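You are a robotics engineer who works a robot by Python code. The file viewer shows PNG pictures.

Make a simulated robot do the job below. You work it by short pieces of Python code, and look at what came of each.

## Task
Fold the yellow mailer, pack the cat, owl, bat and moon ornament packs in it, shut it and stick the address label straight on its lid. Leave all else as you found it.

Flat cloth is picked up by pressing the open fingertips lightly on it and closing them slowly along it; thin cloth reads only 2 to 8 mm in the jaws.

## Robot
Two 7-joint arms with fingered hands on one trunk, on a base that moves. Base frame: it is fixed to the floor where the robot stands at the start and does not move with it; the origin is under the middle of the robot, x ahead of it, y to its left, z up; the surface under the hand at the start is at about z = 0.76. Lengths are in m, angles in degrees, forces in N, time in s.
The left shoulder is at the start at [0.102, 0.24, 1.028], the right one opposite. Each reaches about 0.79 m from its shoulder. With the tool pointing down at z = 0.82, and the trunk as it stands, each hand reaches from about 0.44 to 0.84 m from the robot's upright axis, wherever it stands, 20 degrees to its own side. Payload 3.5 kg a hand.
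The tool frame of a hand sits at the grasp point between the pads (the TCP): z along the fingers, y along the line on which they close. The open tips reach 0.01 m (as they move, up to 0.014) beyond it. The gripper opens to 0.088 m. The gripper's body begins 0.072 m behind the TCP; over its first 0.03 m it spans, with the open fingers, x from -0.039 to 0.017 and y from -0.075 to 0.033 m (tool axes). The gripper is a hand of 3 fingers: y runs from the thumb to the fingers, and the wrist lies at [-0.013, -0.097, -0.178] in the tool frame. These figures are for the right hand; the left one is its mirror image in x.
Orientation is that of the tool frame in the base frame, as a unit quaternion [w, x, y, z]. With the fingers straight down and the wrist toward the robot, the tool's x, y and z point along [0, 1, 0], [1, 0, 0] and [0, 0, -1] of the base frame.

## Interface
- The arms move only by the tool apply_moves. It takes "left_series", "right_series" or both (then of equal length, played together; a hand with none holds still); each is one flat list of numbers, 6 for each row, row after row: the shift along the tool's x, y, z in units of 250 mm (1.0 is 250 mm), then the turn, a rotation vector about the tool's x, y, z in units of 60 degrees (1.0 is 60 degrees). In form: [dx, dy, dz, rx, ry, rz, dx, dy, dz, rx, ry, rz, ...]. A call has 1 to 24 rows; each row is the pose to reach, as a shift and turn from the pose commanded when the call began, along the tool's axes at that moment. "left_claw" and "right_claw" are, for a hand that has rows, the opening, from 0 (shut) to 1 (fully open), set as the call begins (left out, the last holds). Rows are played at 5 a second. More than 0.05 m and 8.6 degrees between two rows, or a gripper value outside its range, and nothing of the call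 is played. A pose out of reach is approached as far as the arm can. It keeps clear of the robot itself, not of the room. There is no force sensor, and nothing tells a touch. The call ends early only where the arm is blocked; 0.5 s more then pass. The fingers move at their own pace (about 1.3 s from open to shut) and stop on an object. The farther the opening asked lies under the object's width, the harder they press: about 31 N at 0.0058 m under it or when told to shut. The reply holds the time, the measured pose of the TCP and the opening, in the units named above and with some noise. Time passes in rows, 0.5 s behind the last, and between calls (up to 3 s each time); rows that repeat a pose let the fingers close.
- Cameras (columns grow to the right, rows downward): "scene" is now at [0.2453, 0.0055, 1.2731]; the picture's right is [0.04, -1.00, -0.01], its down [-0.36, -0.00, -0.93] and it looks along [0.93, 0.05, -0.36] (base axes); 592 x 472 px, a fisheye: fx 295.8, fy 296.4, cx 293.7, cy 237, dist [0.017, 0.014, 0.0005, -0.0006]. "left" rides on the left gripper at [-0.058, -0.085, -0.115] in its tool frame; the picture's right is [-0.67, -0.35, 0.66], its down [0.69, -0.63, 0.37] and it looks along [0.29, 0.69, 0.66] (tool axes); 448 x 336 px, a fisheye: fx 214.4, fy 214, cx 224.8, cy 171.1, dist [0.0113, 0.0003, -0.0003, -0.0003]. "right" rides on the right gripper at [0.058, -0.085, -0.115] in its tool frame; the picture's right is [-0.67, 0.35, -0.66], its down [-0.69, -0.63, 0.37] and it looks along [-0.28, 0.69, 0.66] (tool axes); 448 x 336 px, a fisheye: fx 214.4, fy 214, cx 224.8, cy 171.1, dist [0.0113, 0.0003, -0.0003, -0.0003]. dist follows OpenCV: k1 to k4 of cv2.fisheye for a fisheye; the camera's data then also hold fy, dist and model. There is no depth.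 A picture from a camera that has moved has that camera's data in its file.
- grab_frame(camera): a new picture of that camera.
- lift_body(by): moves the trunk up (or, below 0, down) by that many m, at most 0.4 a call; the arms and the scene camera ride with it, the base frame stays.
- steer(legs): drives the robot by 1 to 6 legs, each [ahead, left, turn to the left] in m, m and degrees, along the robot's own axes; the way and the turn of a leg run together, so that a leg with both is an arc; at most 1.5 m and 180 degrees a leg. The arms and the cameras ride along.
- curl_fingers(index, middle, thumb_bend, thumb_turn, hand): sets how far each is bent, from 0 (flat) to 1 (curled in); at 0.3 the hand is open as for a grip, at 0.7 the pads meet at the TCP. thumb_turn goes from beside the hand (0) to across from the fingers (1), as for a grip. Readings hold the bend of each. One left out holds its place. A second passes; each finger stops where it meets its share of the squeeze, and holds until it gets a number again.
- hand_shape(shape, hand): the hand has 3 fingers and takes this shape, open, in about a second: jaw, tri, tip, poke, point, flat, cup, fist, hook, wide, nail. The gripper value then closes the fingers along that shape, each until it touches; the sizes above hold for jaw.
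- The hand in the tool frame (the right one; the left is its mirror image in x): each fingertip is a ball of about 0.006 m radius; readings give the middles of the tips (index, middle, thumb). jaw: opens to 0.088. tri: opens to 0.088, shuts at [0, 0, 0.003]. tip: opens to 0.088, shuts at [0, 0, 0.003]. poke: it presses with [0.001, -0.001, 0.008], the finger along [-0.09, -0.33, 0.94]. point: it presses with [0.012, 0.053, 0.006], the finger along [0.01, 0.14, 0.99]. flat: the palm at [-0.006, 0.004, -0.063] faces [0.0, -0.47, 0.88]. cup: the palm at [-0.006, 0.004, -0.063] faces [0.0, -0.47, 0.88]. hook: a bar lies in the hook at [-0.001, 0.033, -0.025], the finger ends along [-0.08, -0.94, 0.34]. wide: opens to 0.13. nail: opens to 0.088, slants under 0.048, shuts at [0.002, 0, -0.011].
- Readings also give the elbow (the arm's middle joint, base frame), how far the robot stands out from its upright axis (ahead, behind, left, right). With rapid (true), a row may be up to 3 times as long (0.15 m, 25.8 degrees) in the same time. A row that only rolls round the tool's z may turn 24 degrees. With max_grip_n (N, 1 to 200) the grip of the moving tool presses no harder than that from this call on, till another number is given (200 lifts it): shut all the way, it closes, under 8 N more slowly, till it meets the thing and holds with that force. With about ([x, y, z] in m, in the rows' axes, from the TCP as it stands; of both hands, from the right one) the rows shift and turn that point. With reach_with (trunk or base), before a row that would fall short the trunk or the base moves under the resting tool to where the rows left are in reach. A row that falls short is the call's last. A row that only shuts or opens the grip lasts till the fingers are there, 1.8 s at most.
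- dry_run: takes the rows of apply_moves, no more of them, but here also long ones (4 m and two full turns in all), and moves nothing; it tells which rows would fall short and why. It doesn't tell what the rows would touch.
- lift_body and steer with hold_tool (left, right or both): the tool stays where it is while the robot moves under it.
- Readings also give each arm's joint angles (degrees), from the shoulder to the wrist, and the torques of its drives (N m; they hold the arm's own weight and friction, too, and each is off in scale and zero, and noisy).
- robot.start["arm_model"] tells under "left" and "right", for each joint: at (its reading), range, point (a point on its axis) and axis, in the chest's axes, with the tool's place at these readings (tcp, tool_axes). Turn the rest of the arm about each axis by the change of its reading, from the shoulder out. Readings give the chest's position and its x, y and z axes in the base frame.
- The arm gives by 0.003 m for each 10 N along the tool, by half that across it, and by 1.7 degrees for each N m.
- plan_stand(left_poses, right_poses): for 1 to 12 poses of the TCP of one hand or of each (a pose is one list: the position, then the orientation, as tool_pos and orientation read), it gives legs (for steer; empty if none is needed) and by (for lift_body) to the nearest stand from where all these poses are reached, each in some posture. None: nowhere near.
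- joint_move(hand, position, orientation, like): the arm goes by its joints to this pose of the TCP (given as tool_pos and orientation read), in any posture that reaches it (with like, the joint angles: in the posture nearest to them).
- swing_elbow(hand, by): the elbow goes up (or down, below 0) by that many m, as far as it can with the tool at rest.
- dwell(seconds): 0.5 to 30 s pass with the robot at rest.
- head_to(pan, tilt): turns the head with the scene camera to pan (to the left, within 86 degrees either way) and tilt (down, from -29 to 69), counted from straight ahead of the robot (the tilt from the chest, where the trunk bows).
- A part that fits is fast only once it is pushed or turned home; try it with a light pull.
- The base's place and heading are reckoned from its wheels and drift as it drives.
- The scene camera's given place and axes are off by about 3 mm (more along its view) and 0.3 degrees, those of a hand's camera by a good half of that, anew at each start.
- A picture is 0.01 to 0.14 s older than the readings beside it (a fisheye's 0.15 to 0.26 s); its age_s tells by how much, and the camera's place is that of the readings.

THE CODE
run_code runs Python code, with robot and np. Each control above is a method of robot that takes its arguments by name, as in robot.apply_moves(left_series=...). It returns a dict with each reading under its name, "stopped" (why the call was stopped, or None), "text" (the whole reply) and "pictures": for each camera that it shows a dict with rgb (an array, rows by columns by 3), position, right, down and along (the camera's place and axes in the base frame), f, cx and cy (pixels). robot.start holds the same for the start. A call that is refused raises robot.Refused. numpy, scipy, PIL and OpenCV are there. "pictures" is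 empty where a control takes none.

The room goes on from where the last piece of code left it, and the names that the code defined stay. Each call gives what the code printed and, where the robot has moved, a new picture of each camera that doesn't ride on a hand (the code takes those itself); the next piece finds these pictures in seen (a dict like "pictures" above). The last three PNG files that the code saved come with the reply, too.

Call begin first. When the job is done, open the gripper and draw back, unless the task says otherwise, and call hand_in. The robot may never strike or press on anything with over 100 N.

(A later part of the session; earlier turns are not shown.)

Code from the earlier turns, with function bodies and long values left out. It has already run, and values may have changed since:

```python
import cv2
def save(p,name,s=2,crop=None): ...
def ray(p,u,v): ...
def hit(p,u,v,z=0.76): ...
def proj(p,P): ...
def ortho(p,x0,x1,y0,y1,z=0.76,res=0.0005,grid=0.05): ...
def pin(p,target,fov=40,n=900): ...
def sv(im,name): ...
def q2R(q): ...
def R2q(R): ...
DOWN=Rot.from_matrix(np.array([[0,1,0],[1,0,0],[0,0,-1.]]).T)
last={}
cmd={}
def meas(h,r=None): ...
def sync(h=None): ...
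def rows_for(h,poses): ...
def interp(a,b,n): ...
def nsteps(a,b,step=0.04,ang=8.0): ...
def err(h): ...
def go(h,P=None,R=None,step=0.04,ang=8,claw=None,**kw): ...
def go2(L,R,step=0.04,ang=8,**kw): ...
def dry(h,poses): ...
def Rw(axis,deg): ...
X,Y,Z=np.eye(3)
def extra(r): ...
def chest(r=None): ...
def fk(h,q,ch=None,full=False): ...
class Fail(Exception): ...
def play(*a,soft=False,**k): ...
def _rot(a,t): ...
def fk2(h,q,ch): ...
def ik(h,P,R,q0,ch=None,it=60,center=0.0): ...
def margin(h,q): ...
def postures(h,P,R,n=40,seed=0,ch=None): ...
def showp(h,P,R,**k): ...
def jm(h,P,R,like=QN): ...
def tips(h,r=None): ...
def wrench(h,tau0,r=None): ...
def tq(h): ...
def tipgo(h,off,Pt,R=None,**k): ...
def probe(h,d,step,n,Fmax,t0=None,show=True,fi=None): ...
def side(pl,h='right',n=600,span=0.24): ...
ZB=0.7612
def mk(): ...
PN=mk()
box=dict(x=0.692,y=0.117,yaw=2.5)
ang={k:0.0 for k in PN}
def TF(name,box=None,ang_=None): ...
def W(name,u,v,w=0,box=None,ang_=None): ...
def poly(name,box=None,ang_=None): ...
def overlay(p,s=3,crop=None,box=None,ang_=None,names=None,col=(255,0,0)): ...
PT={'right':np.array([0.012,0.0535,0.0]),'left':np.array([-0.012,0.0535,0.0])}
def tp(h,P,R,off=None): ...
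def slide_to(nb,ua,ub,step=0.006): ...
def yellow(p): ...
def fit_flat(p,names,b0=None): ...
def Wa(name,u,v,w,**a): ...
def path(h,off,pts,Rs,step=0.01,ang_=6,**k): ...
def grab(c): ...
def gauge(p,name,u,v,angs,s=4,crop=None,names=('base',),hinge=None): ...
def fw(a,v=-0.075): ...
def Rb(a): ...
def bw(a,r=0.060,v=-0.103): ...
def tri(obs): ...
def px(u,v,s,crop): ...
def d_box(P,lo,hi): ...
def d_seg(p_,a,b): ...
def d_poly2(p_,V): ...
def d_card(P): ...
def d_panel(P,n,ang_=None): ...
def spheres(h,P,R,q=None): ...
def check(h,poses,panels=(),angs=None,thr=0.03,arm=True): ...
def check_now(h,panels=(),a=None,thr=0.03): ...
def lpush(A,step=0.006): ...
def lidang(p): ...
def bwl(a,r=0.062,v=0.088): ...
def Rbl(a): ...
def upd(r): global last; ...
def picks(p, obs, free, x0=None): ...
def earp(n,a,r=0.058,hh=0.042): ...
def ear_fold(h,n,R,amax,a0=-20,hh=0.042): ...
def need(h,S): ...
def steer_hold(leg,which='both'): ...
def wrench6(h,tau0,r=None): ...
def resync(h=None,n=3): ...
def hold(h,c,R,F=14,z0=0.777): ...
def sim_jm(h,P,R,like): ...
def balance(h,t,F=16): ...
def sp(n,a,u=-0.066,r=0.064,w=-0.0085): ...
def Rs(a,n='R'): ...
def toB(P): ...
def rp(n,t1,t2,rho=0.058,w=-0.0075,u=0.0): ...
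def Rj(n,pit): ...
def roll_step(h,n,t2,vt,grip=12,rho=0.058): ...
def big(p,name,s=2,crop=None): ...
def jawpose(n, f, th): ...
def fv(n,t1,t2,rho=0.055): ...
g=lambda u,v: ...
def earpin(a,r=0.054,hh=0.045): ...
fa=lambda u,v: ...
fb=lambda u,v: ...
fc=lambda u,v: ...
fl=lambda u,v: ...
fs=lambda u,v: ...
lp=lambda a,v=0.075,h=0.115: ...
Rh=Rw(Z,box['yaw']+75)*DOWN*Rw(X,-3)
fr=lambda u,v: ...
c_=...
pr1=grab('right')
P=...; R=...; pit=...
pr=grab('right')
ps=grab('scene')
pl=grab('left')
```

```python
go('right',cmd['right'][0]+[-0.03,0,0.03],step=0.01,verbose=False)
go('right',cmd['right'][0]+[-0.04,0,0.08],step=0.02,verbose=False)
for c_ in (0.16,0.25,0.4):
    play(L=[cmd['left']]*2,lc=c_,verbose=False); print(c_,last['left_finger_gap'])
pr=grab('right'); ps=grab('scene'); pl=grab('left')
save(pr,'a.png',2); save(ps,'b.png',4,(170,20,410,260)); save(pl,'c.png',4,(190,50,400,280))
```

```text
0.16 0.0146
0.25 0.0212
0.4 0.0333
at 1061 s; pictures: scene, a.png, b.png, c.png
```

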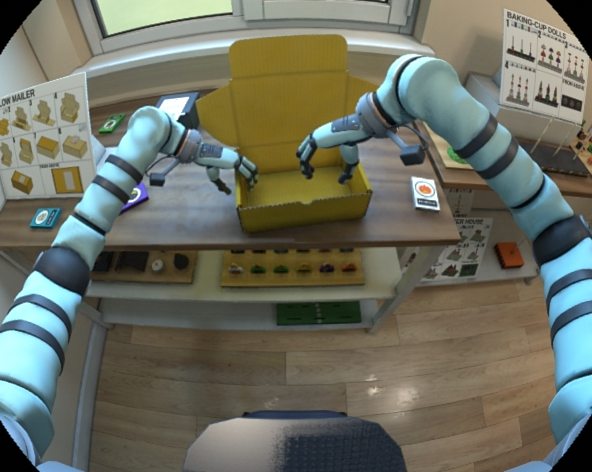

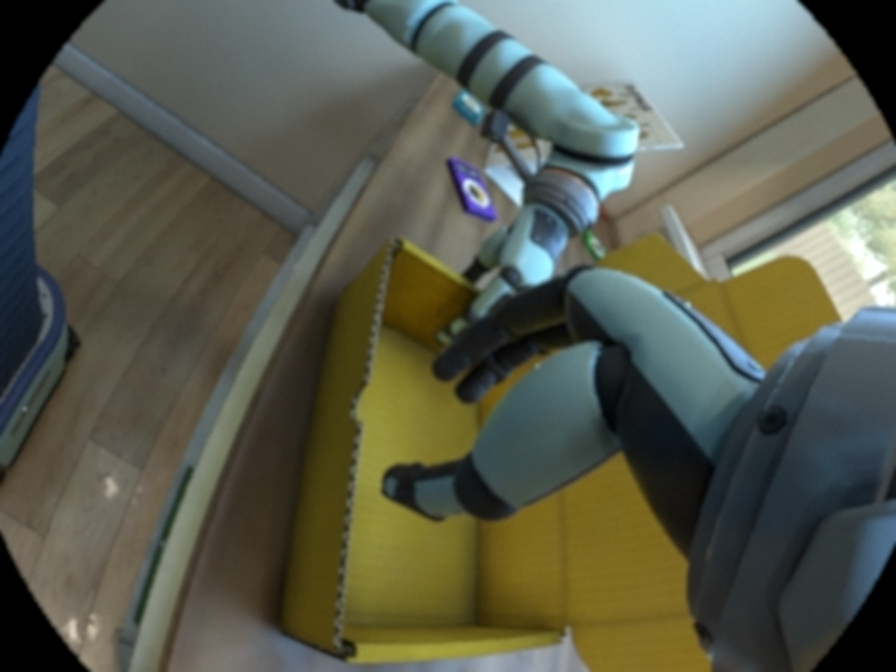

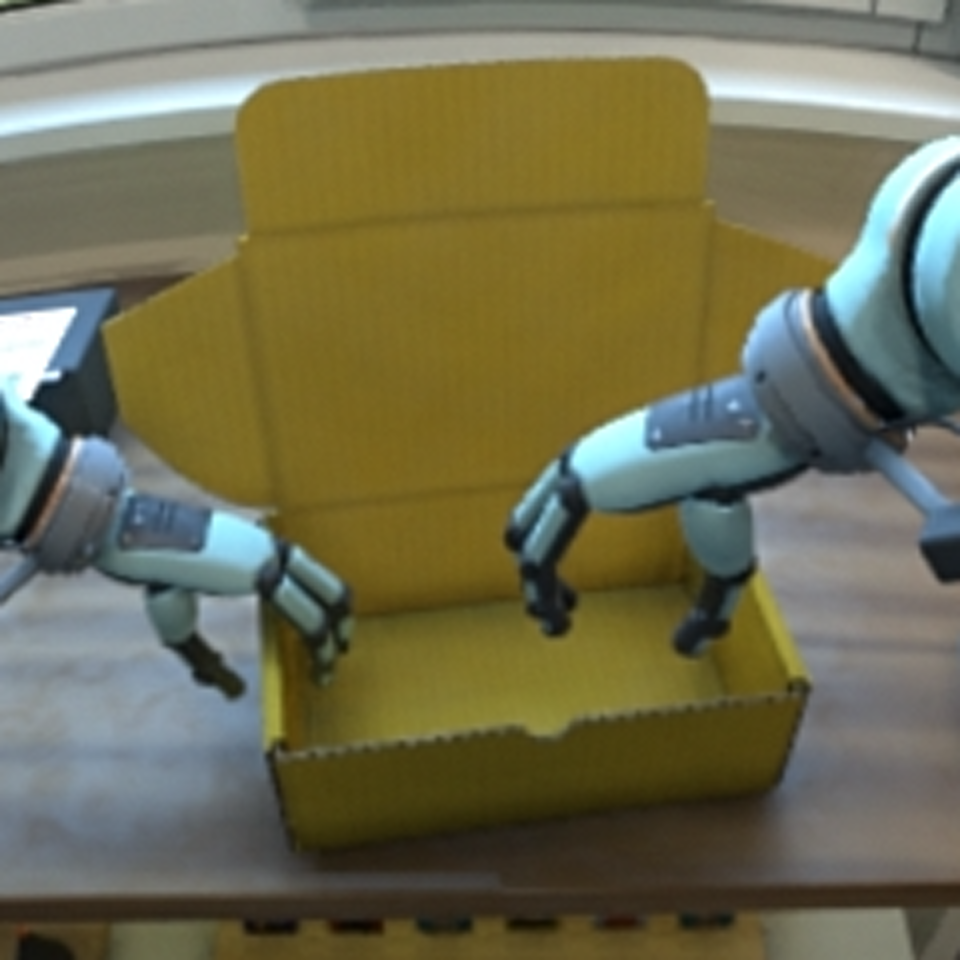

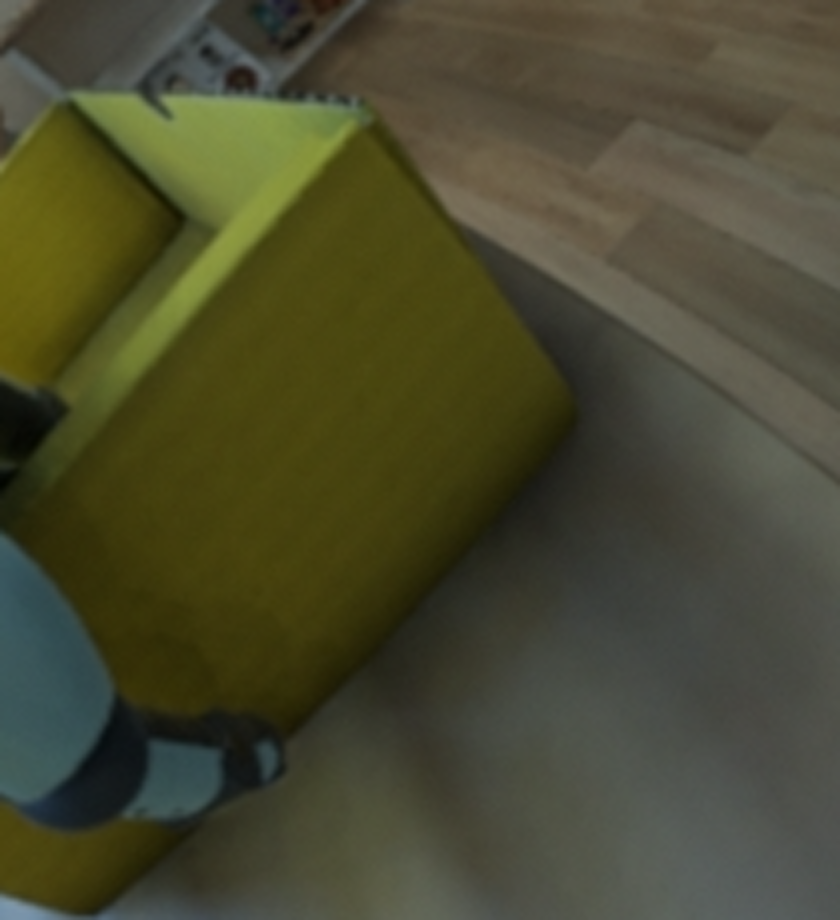

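```python
go('left',cmd['left'][0]+[0,0,0.07],step=0.015,verbose=False)
go('left',[0.52,0.30,0.93],Rw(Z,-80)*DOWN,step=0.03,verbose=False)
go('right',[0.52,-0.14,0.93],Rw(Z,80)*DOWN,step=0.03,verbose=False)
ps=grab('scene'); pr=grab('right'); pl=grab('left')
save(ps,'a.png',4,(170,20,410,260)); save(pr,'b.png',4,(120,20,350,240)); save(pl,'c.png',4,(100,20,330,240))
```

```text
at 1065 s; pictures: scene, a.png, b.png, c.png
```

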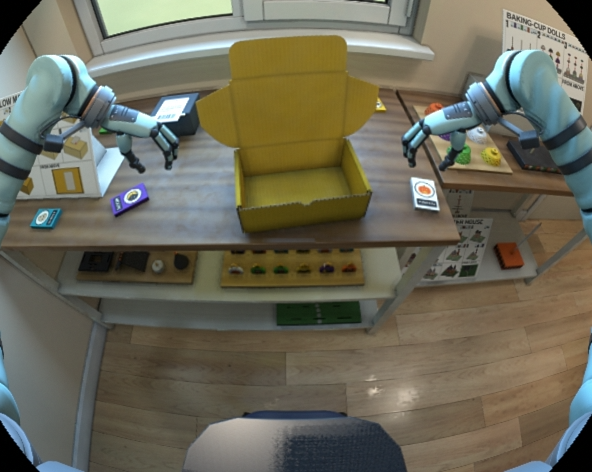

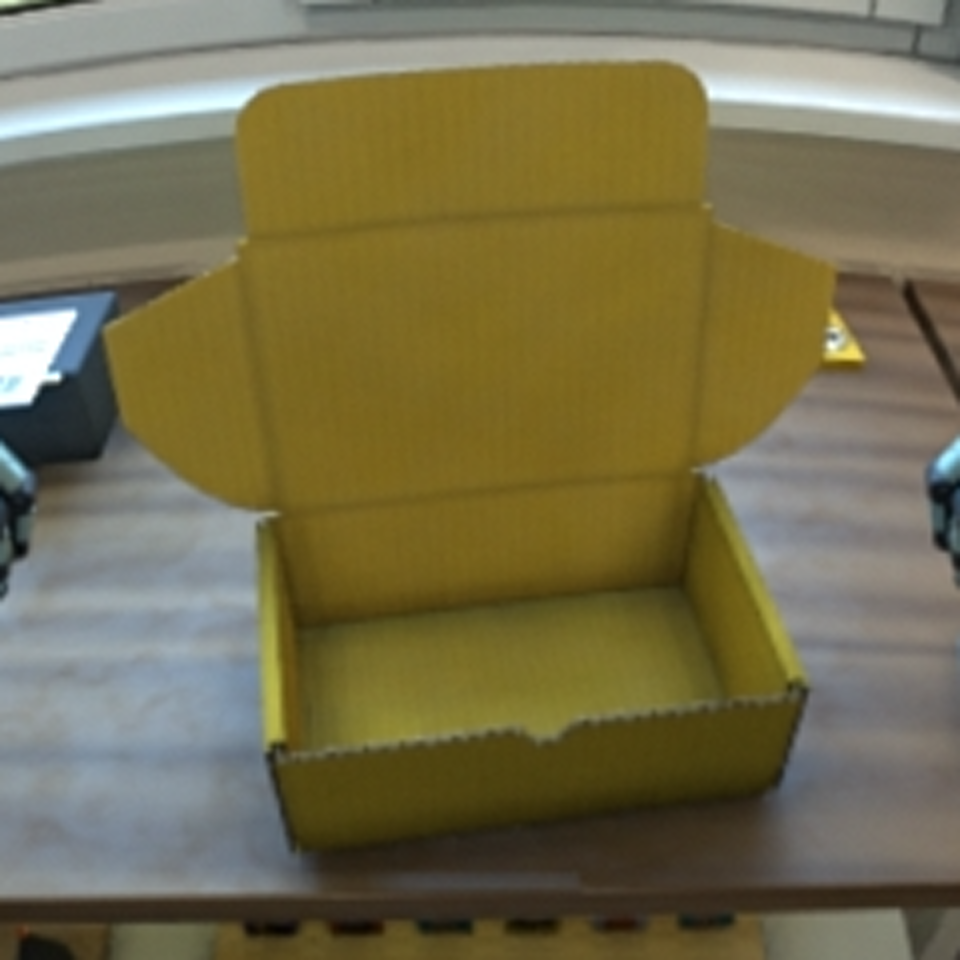

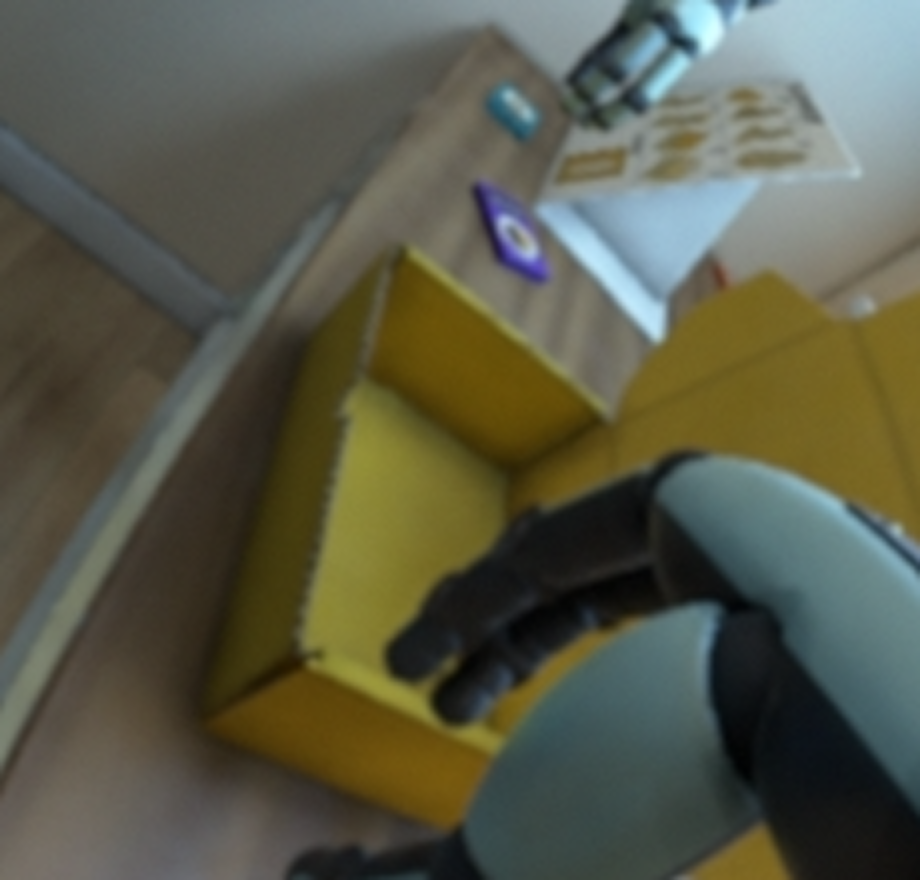

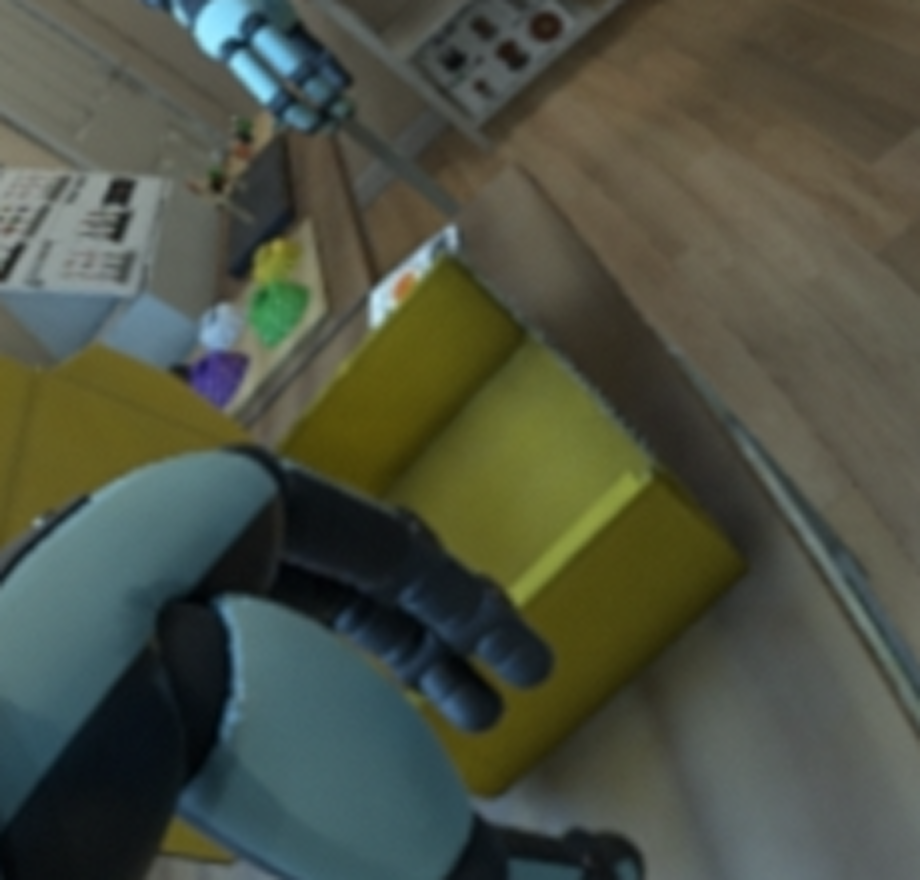

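```python
fs=lambda u,v: px(u,v,4,(170,20))
ang.update(outL=90,stL=90,inL=92,feL=90,beL=90)
obs=[('base',-0.0772,0.1195,fs(296,850)),('base',-0.0772,-0.1195,fs(778,786)),('front',-0.1547,-0.1178,fs(803,696)),('front',-0.1547,0.1178,fs(277,759)),('dfL',0.2747,0.179,fs(104,329)),('lid',0.3047,0.1095,fs(237,241)),('lid',0.3047,-0.1095,fs(711,205)),('dfR',0.2747,-0.179,fs(836,268)),('back',0.1547,0.1095,fs(279,514)),('back',0.1547,-0.1095,fs(692,470)),('outL',0.078,0.1985,fs(257,524))]
r_,e_=picks(ps,obs,['x','y','yaw','front','back','lid']); print(r_,e_)
box.update({k:r_[k] for k in('x','y','yaw')}); ang.update({k:r_[k] for k in r_ if k in PN})
for q in ((300,628),(310,720),(683,585),(722,690)): print(toB(hit(ps,*fs(*q),z=ZB)).round(4))
sv(overlay(ps,8,(225,130,380,240),names=['base','inL','inR','stL','stR','front','back']),'a.png')
```

```text
{'x': 0.6003, 'y': 0.0642, 'yaw': 9.6038, 'front': 85.8317, 'back': 86.986, 'lid': -3.2256} 1.6
[ 0.0754  0.1078 -0.    ]
[ 0.0059  0.1069 -0.    ]
[ 0.074  -0.1127  0.    ]
[-0.0091 -0.1115  0.    ]
at 1065 s; pictures: a.png
```

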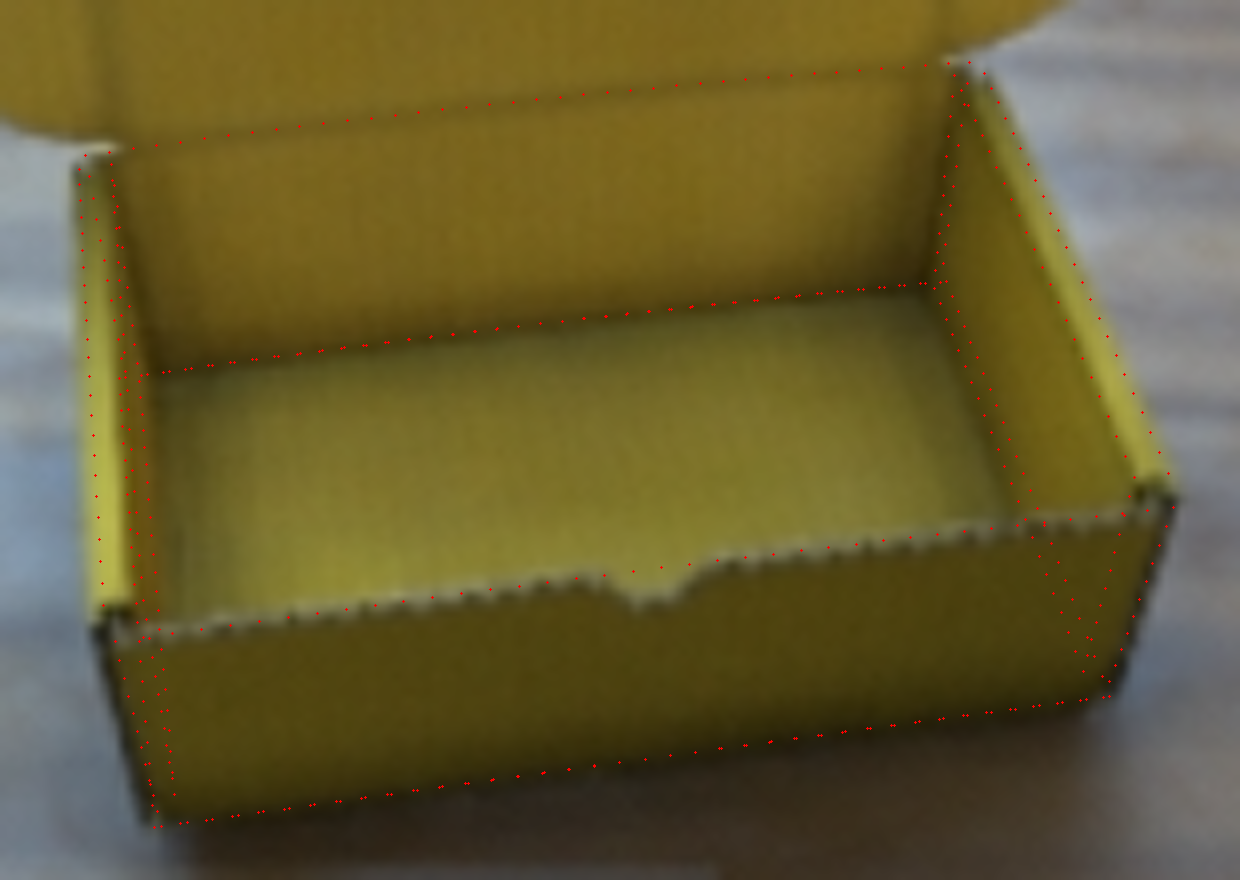

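```python
Rh=Rw(Z,box['yaw']+72)*DOWN*Rw(X,-3)
c=W('base',0.0,0.01)
check('right',[([c[0],c[1],0.77],Rh)],panels=['lid','dfR','stR','outR','front'],thr=0.04)
go('right',[c[0],c[1],0.88],Rh,step=0.03,claw=1.0,verbose=False); go('right',[c[0],c[1],0.82],Rh,step=0.03,verbose=False)
t0r=hold('right',c,Rh,F=14); balance('right',t0r,F=17)
pr=grab('right'); pr_a=pr
sv(overlay(pr,6,(140,0,330,170),names=['base','inL','stL']),'a.png'); save(pr,'b.png',6,(140,0,330,170))
```

```text
0 [ 77.  22. -36.  56. 103. -84. -24.]  [(29, 'cam', 'front')]
hold [-1.5 -0.9 16.6] tool moment [-0.14 -0.9   0.46] [0.5986 0.0741 0.761 ] [[0.601, 0.124, 0.77], [0.615, 0.123, 0.769], [0.593, 0.024, 0.768]]
  F [-1.5 -0.9 16.6] 16.8 Mx -0.14
at 1074 s; pictures: scene, a.png, b.png
```

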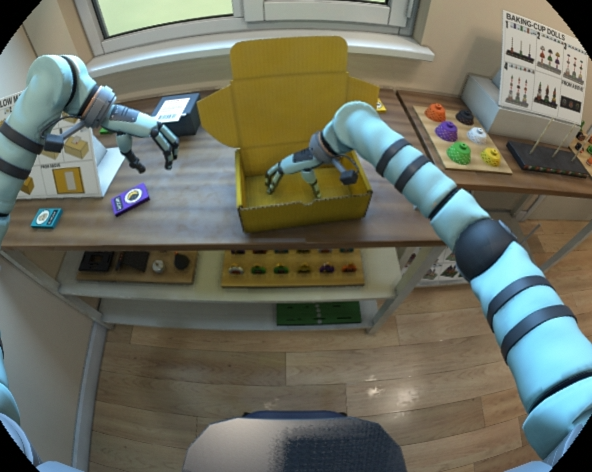

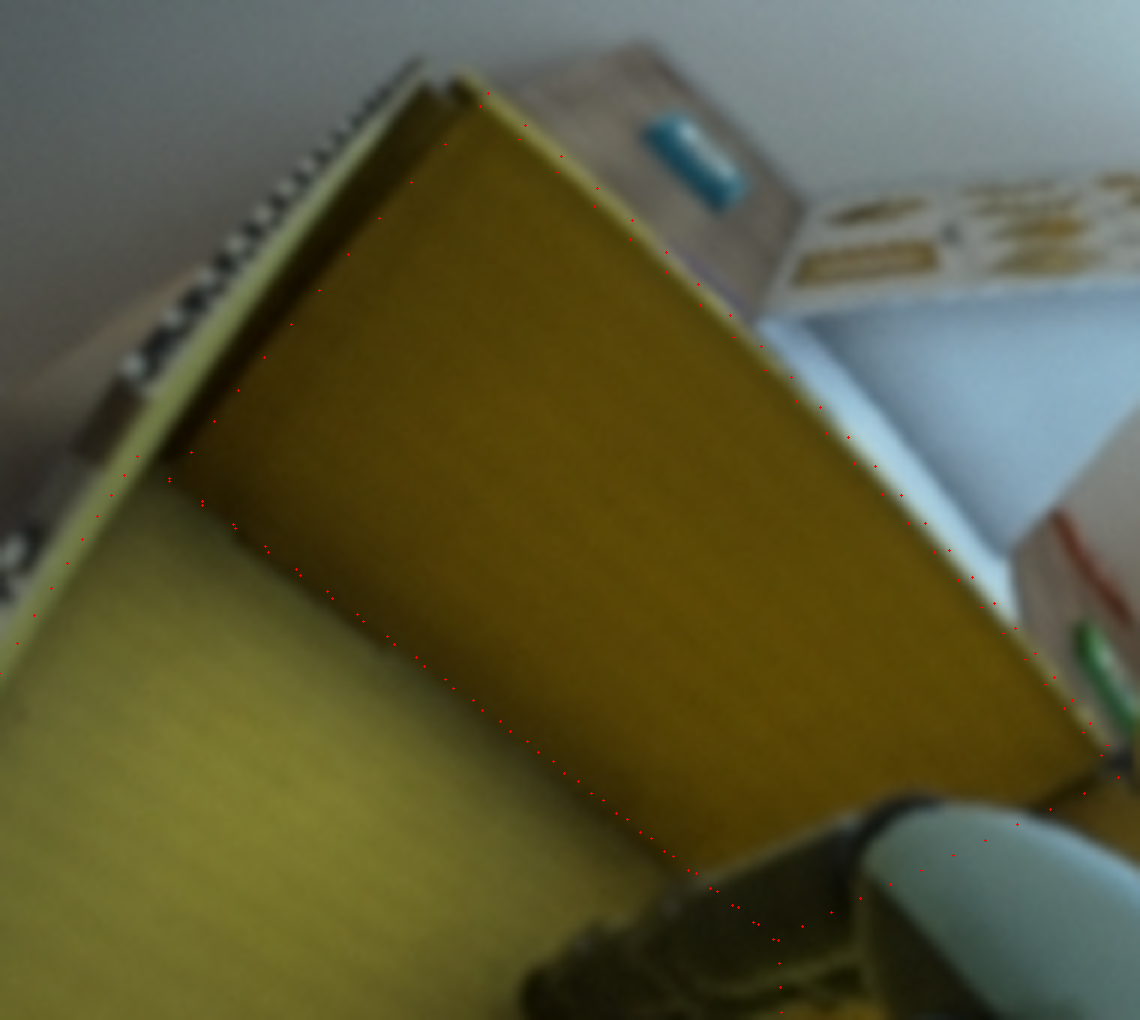

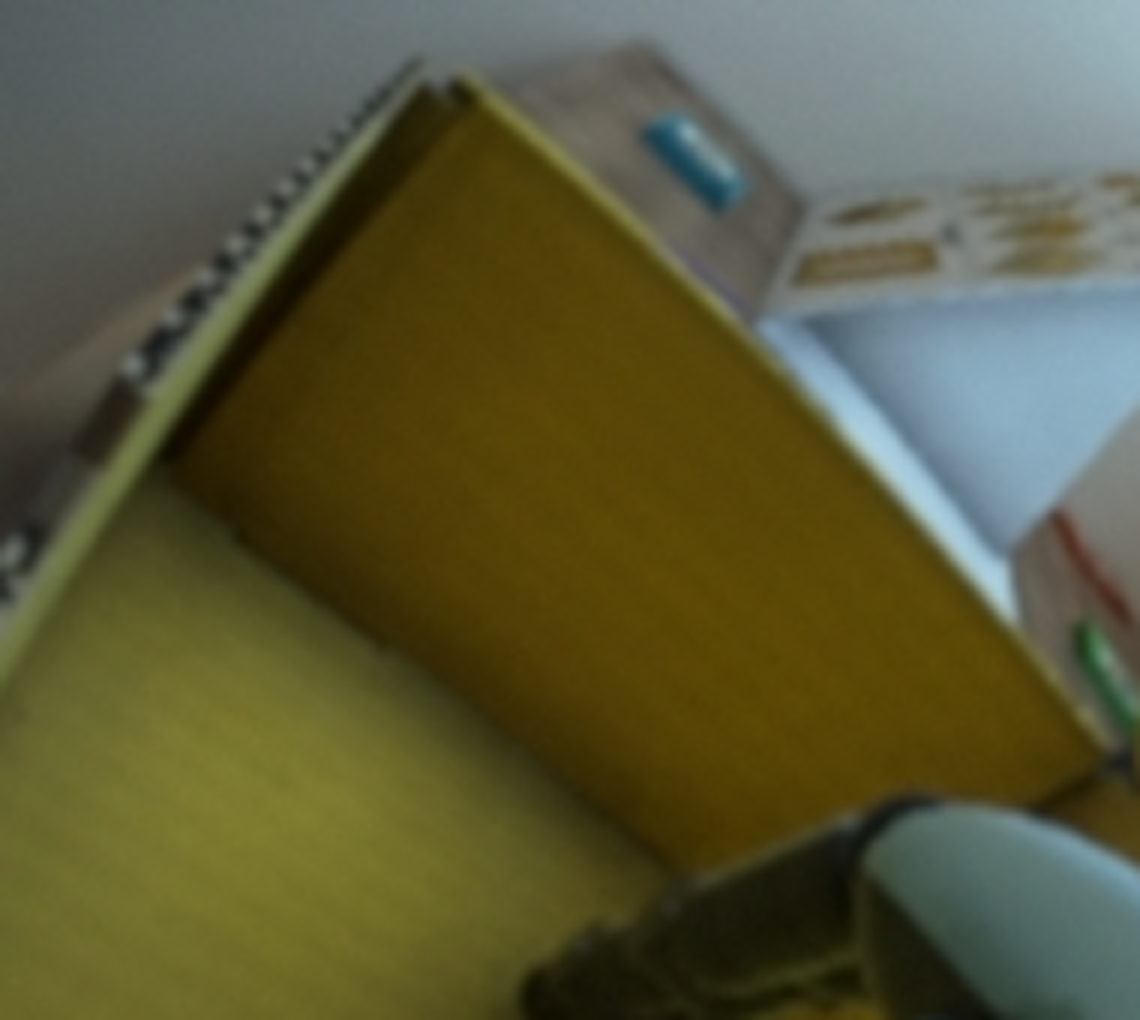

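```python
go('right',cmd['right'][0]+[0,0,0.015],step=0.006,verbose=False)
c=W('base',0.0,-0.02)
go('right',[c[0],c[1],0.777],Rh,step=0.015,verbose=False)
t0r=hold('right',c,Rh,F=16); balance('right',t0r,F=19)
pr0=grab('right')
R=Rw(Z,3)*Rj('L',-3)
P=W('base',-0.003,0.1155,0.026)
check('left',[(P+[0,0,0.08],R),(P,R)],panels=['lid','dfL'],thr=0.04)
go('left',P+[0,0,0.085],R,step=0.03,claw=0.35,verbose=False); go('left',P,R,step=0.012,verbose=False); t=tq('left')
play(L=[(P,R)]*4,lc=0.0,max_grip_n=18); print(last['left_finger_gap'],toB(tips('left')).round(4).tolist(),wrench('left',t).round(1))
play(L=[(P,R)]*4,lc=0.0,max_grip_n=200); print(last['left_finger_gap'],toB(tips('left')).round(4).tolist(),wrench('left',t).round(1))
pr=grab('right')
sv(np.hstack([cv2.resize(p_['rgb'][10:160,160:310],None,fx=5,fy=5,interpolation=cv2.INTER_CUBIC) for p_ in (pr0,pr)]),'a.png')
```

```text
hold [11.3  3.2 18.5] tool moment [ 0.8   1.55 -0.93] [0.6036 0.0445 0.759 ] [[0.605, 0.095, 0.771], [0.619, 0.092, 0.77], [0.597, -0.007, 0.768]]
  F [11.3  3.2 18.5] 17.8 Mx 0.8
  F [ 7.8 -0.3 16.5] 16.3 Mx 0.27
  F [ 6.2 -1.8 16.9] 17.0 Mx -0.08
0 [ 75.  41. -32.  77. 116. -95.  -9.]  []
1 [ 67.  37. -31.  74. 108. -90. -18.]  [(39, 'wrist', 'dfL')]
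left at [0.5768 0.1768 0.7885] err mm [-1.3 -0.8  1.3] ang [-0.2 -0.3 -0.4] gap 0.0009
0.0009 [[-0.0099, 0.1103, 0.0235], [0.0055, 0.1097, 0.0245], [-0.0043, 0.1261, 0.0231]] [ 1.1 -2.  -0.6]
left at [0.5767 0.1773 0.7884] err mm [-1.4 -0.3  1.2] ang [-0.2 -0.3 -0.4] gap 0.0
0.0 [[-0.0099, 0.1108, 0.0234], [0.0071, 0.1109, 0.0241], [-0.0043, 0.1266, 0.023]] [-1.5 -2.  -0.3]
at 1089 s; pictures: scene, a.png
```

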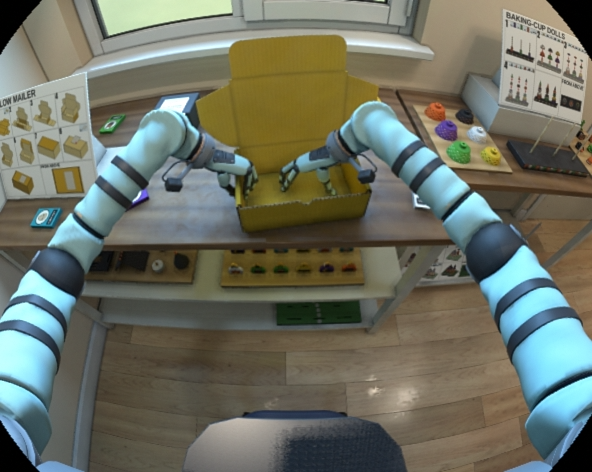

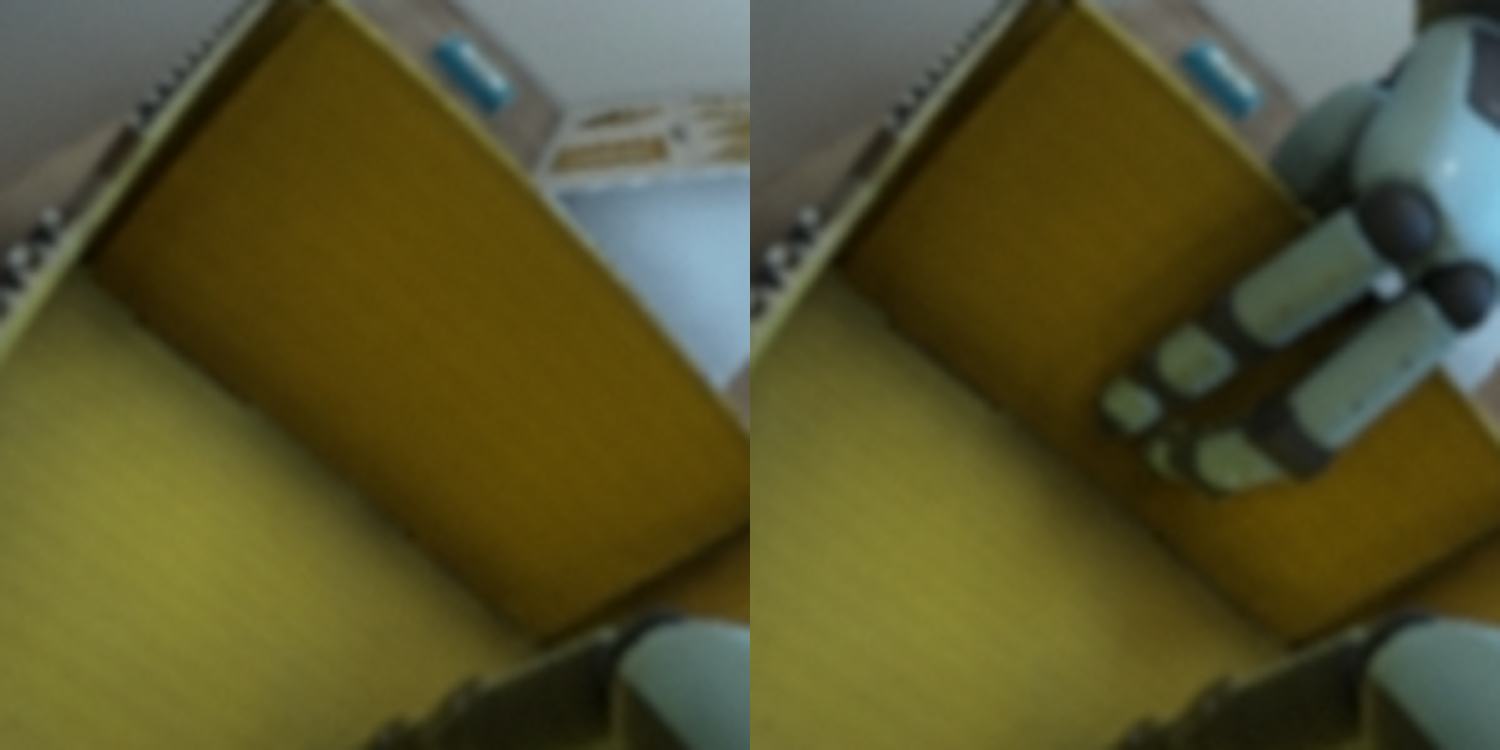

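```python
t=tq('left')
for i in range(4):
    go('left',cmd['left'][0]+[0,0,-0.0025],verbose=False); F=wrench('left',t); print(F.round(1),toB(tips('left')).round(4).tolist())
    if F[2]>20: break
pr1=grab('right')
go('left',P,R,step=0.003,verbose=False)
play(L=[(P,R)]*3,lc=0.35,verbose=False)
go('left',P+[0,0,0.085],R,step=0.015,verbose=False)
pr2=grab('right')
sv(np.hstack([cv2.resize(p_['rgb'][50:150,165:285],None,fx=5,fy=5,interpolation=cv2.INTER_CUBIC) for p_ in (pr0,pr1,pr2)]),'a.png')
# swap: right hand out, left hand looks at the right foot from the mirrored pose
go('right',cmd['right'][0]+[0,0,0.02],step=0.006,verbose=False); go('right',W('base',-0.02,-0.04,0.12),Rh,step=0.03,verbose=False); go('right',[0.52,-0.16,0.93],Rw(Z,80)*DOWN,step=0.03,verbose=False)
Rm_=Rw(Z,box['yaw']-72)*DOWN*Rw(X,-3); c=W('base',0.0,0.02)
go('left',[c[0],c[1],0.88],Rm_,step=0.03,claw=1.0,verbose=False); go('left',[c[0],c[1],0.777],Rm_,step=0.02,verbose=False)
pl=grab('left')
sv(np.hstack([cv2.resize(im,None,fx=6,fy=6,interpolation=cv2.INTER_CUBIC) for im in (pr2['rgb'][40:160,160:290],pl['rgb'][:,::-1][40:160,160:290])]),'b.png')
```

```text
[-4.3  1.1  6. ] [[-0.0103, 0.1116, 0.0234], [0.0083, 0.1102, 0.0237], [-0.004, 0.1266, 0.0226]]
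[-1.5  0.1  9.4] [[-0.011, 0.112, 0.024], [0.0076, 0.1106, 0.0243], [-0.005, 0.1269, 0.0248]]
[ 0.1  0.7 13.9] [[-0.0108, 0.1119, 0.0214], [0.0028, 0.1121, 0.0237], [-0.005, 0.1272, 0.0232]]
[ 1.1  0.6 17.4] [[-0.0108, 0.1119, 0.0211], [0.0024, 0.1117, 0.0224], [-0.0051, 0.1272, 0.0229]]
at 1105 s; pictures: scene, a.png, b.png
```

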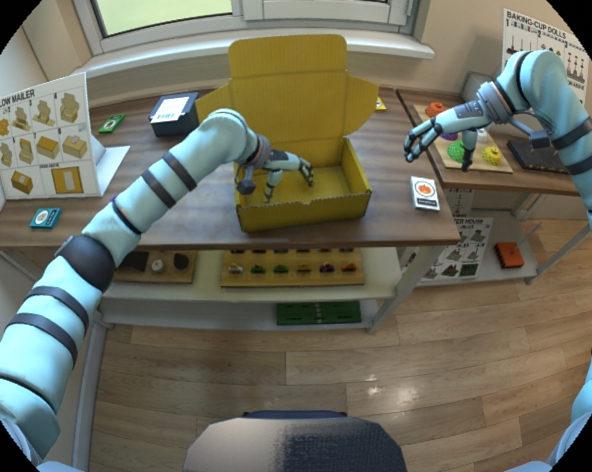

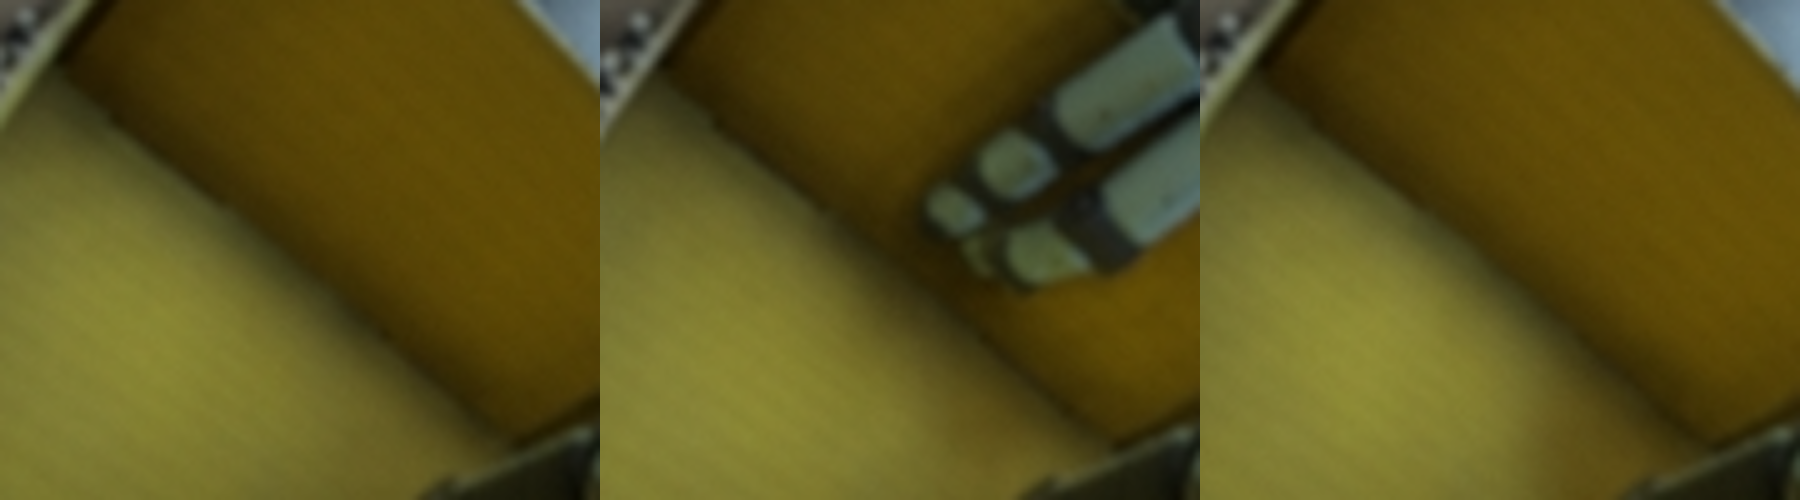

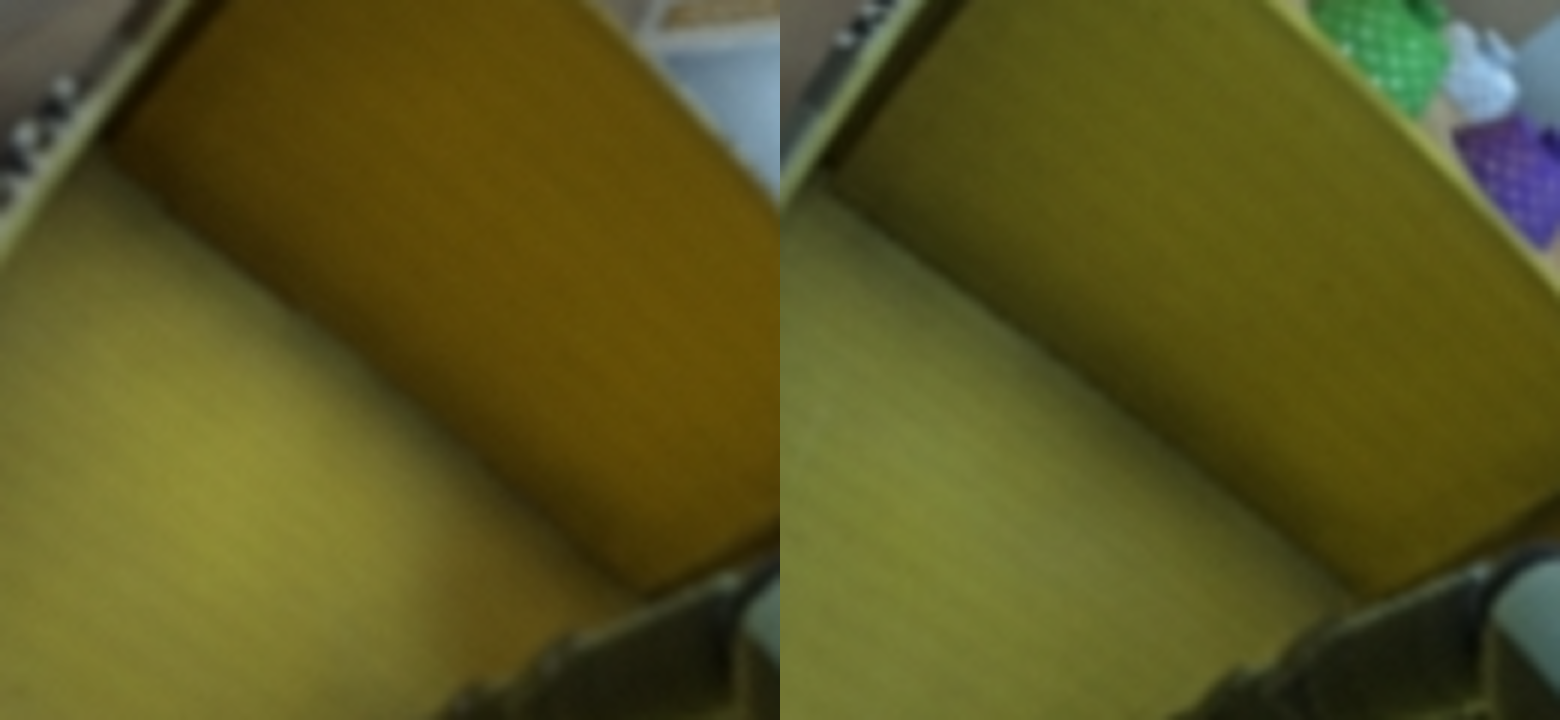

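```python
go('left',W('base',-0.01,0.05,0.12),Rm_,step=0.025,verbose=False)
Rl2=Rw(Z,-50)*Rw(Y,6)*DOWN
tipgo('left',PT['left'],W('base',-0.015,0.1165,0.125),Rl2,step=0.025,verbose=False)
upd(robot.hand_shape(shape='point',hand='left')); upd(robot.dwell(seconds=1))
off=np.array(last['left_fingertips'][0]); print(off)
tipgo('left',off,W('base',-0.015,0.1165,0.095),Rl2,step=0.01,verbose=False)
ps=grab('scene'); pl=grab('left'); pr=grab('right')
save(ps,'a.png',8,(200,125,300,240)); sv(overlay(pl,5,(170,90,330,260),names=['stL']),'b.png'); sv(overlay(pr,6,(150,60,290,170),names=['stL']),'c.png')
```

```text
[-0.0114  0.0491  0.0019]
at 1115 s; pictures: scene, a.png, b.png, c.png
```

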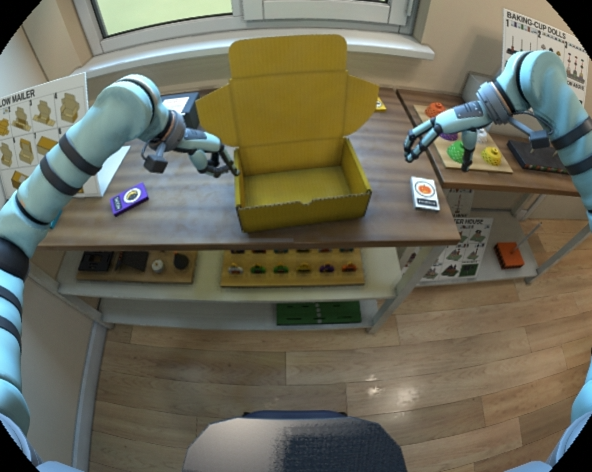

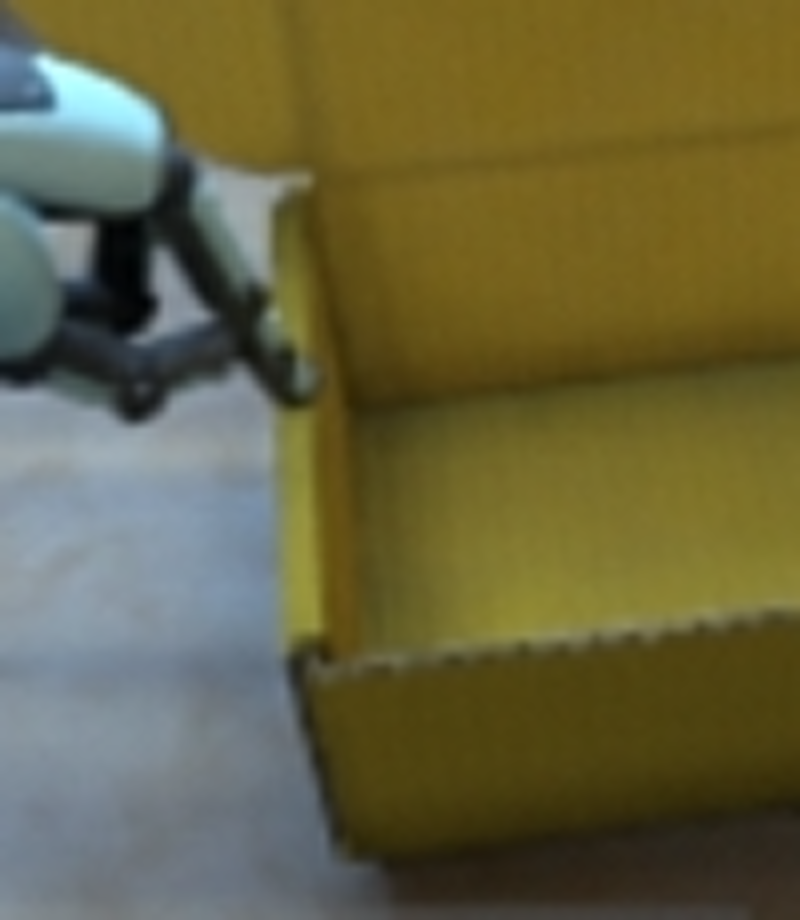

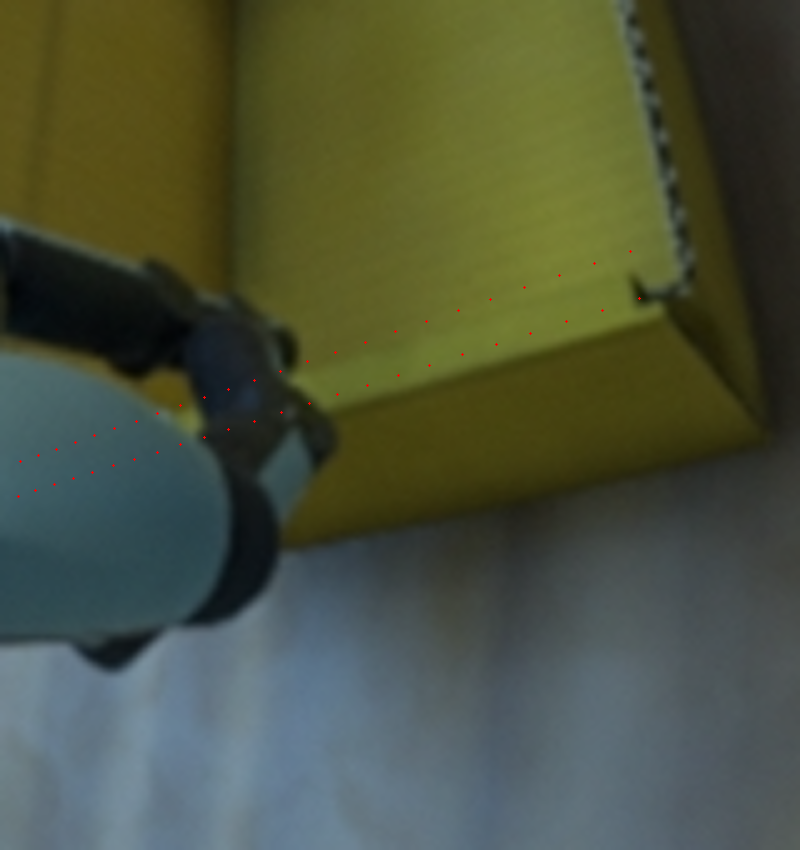

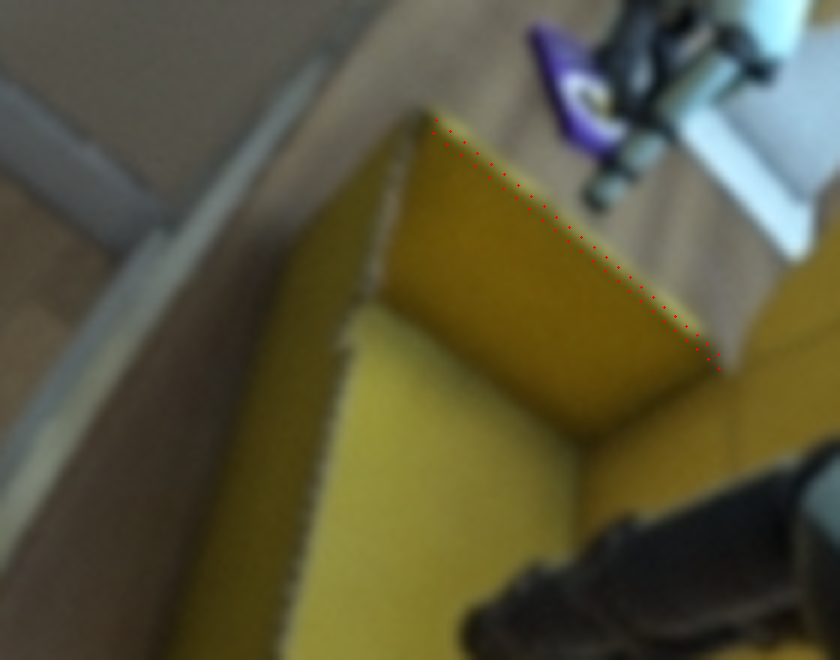

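```python
tipgo('left',off,W('base',-0.015,0.118,0.091),Rl2,step=0.005,verbose=False); tl=tq('left')
for i in range(13):
    go('left',cmd['left'][0]+[0,0.0002 if i>2 else 0,-0.002],verbose=False); F=wrench('left',tl); tp_=toB(tips('left')[0])
    print(F.round(1),tp_.round(4))
    if F[2]>22 or tp_[2]<0.079: break
tipgo('left',off,W('base',-0.015,0.118,0.10),Rl2,step=0.004,verbose=False)
go('left',[0.50,0.33,0.95],Rw(Z,-30)*DOWN,step=0.03,verbose=False)
upd(robot.hand_shape(shape='jaw',hand='left'))
ps=grab('scene'); pr=grab('right'); pl=grab('left'); save(ps,'a.png',6,(210,125,390,245)); save(pr,'b.png',6,(150,60,290,170)); save(pl,'c.png',2)
```

```text
[-0.7  1.3  0.7] [-0.0149  0.1192  0.0893]
[0.  0.9 0.1] [-0.0151  0.1187  0.0882]
[-0.6  0.9  0.8] [-0.0142  0.1199  0.0857]
[-0.1  0.7  0.1] [-0.0132  0.1141  0.0866]
[-1.4  0.7  3.6] [-0.0115  0.1142  0.085 ]
[ 0.  -0.7  5.3] [-0.0134  0.1134  0.0845]
[-1.1  1.1  1. ] [-0.0126  0.1182  0.0778]
at 1128 s; pictures: scene, a.png, b.png, c.png
```

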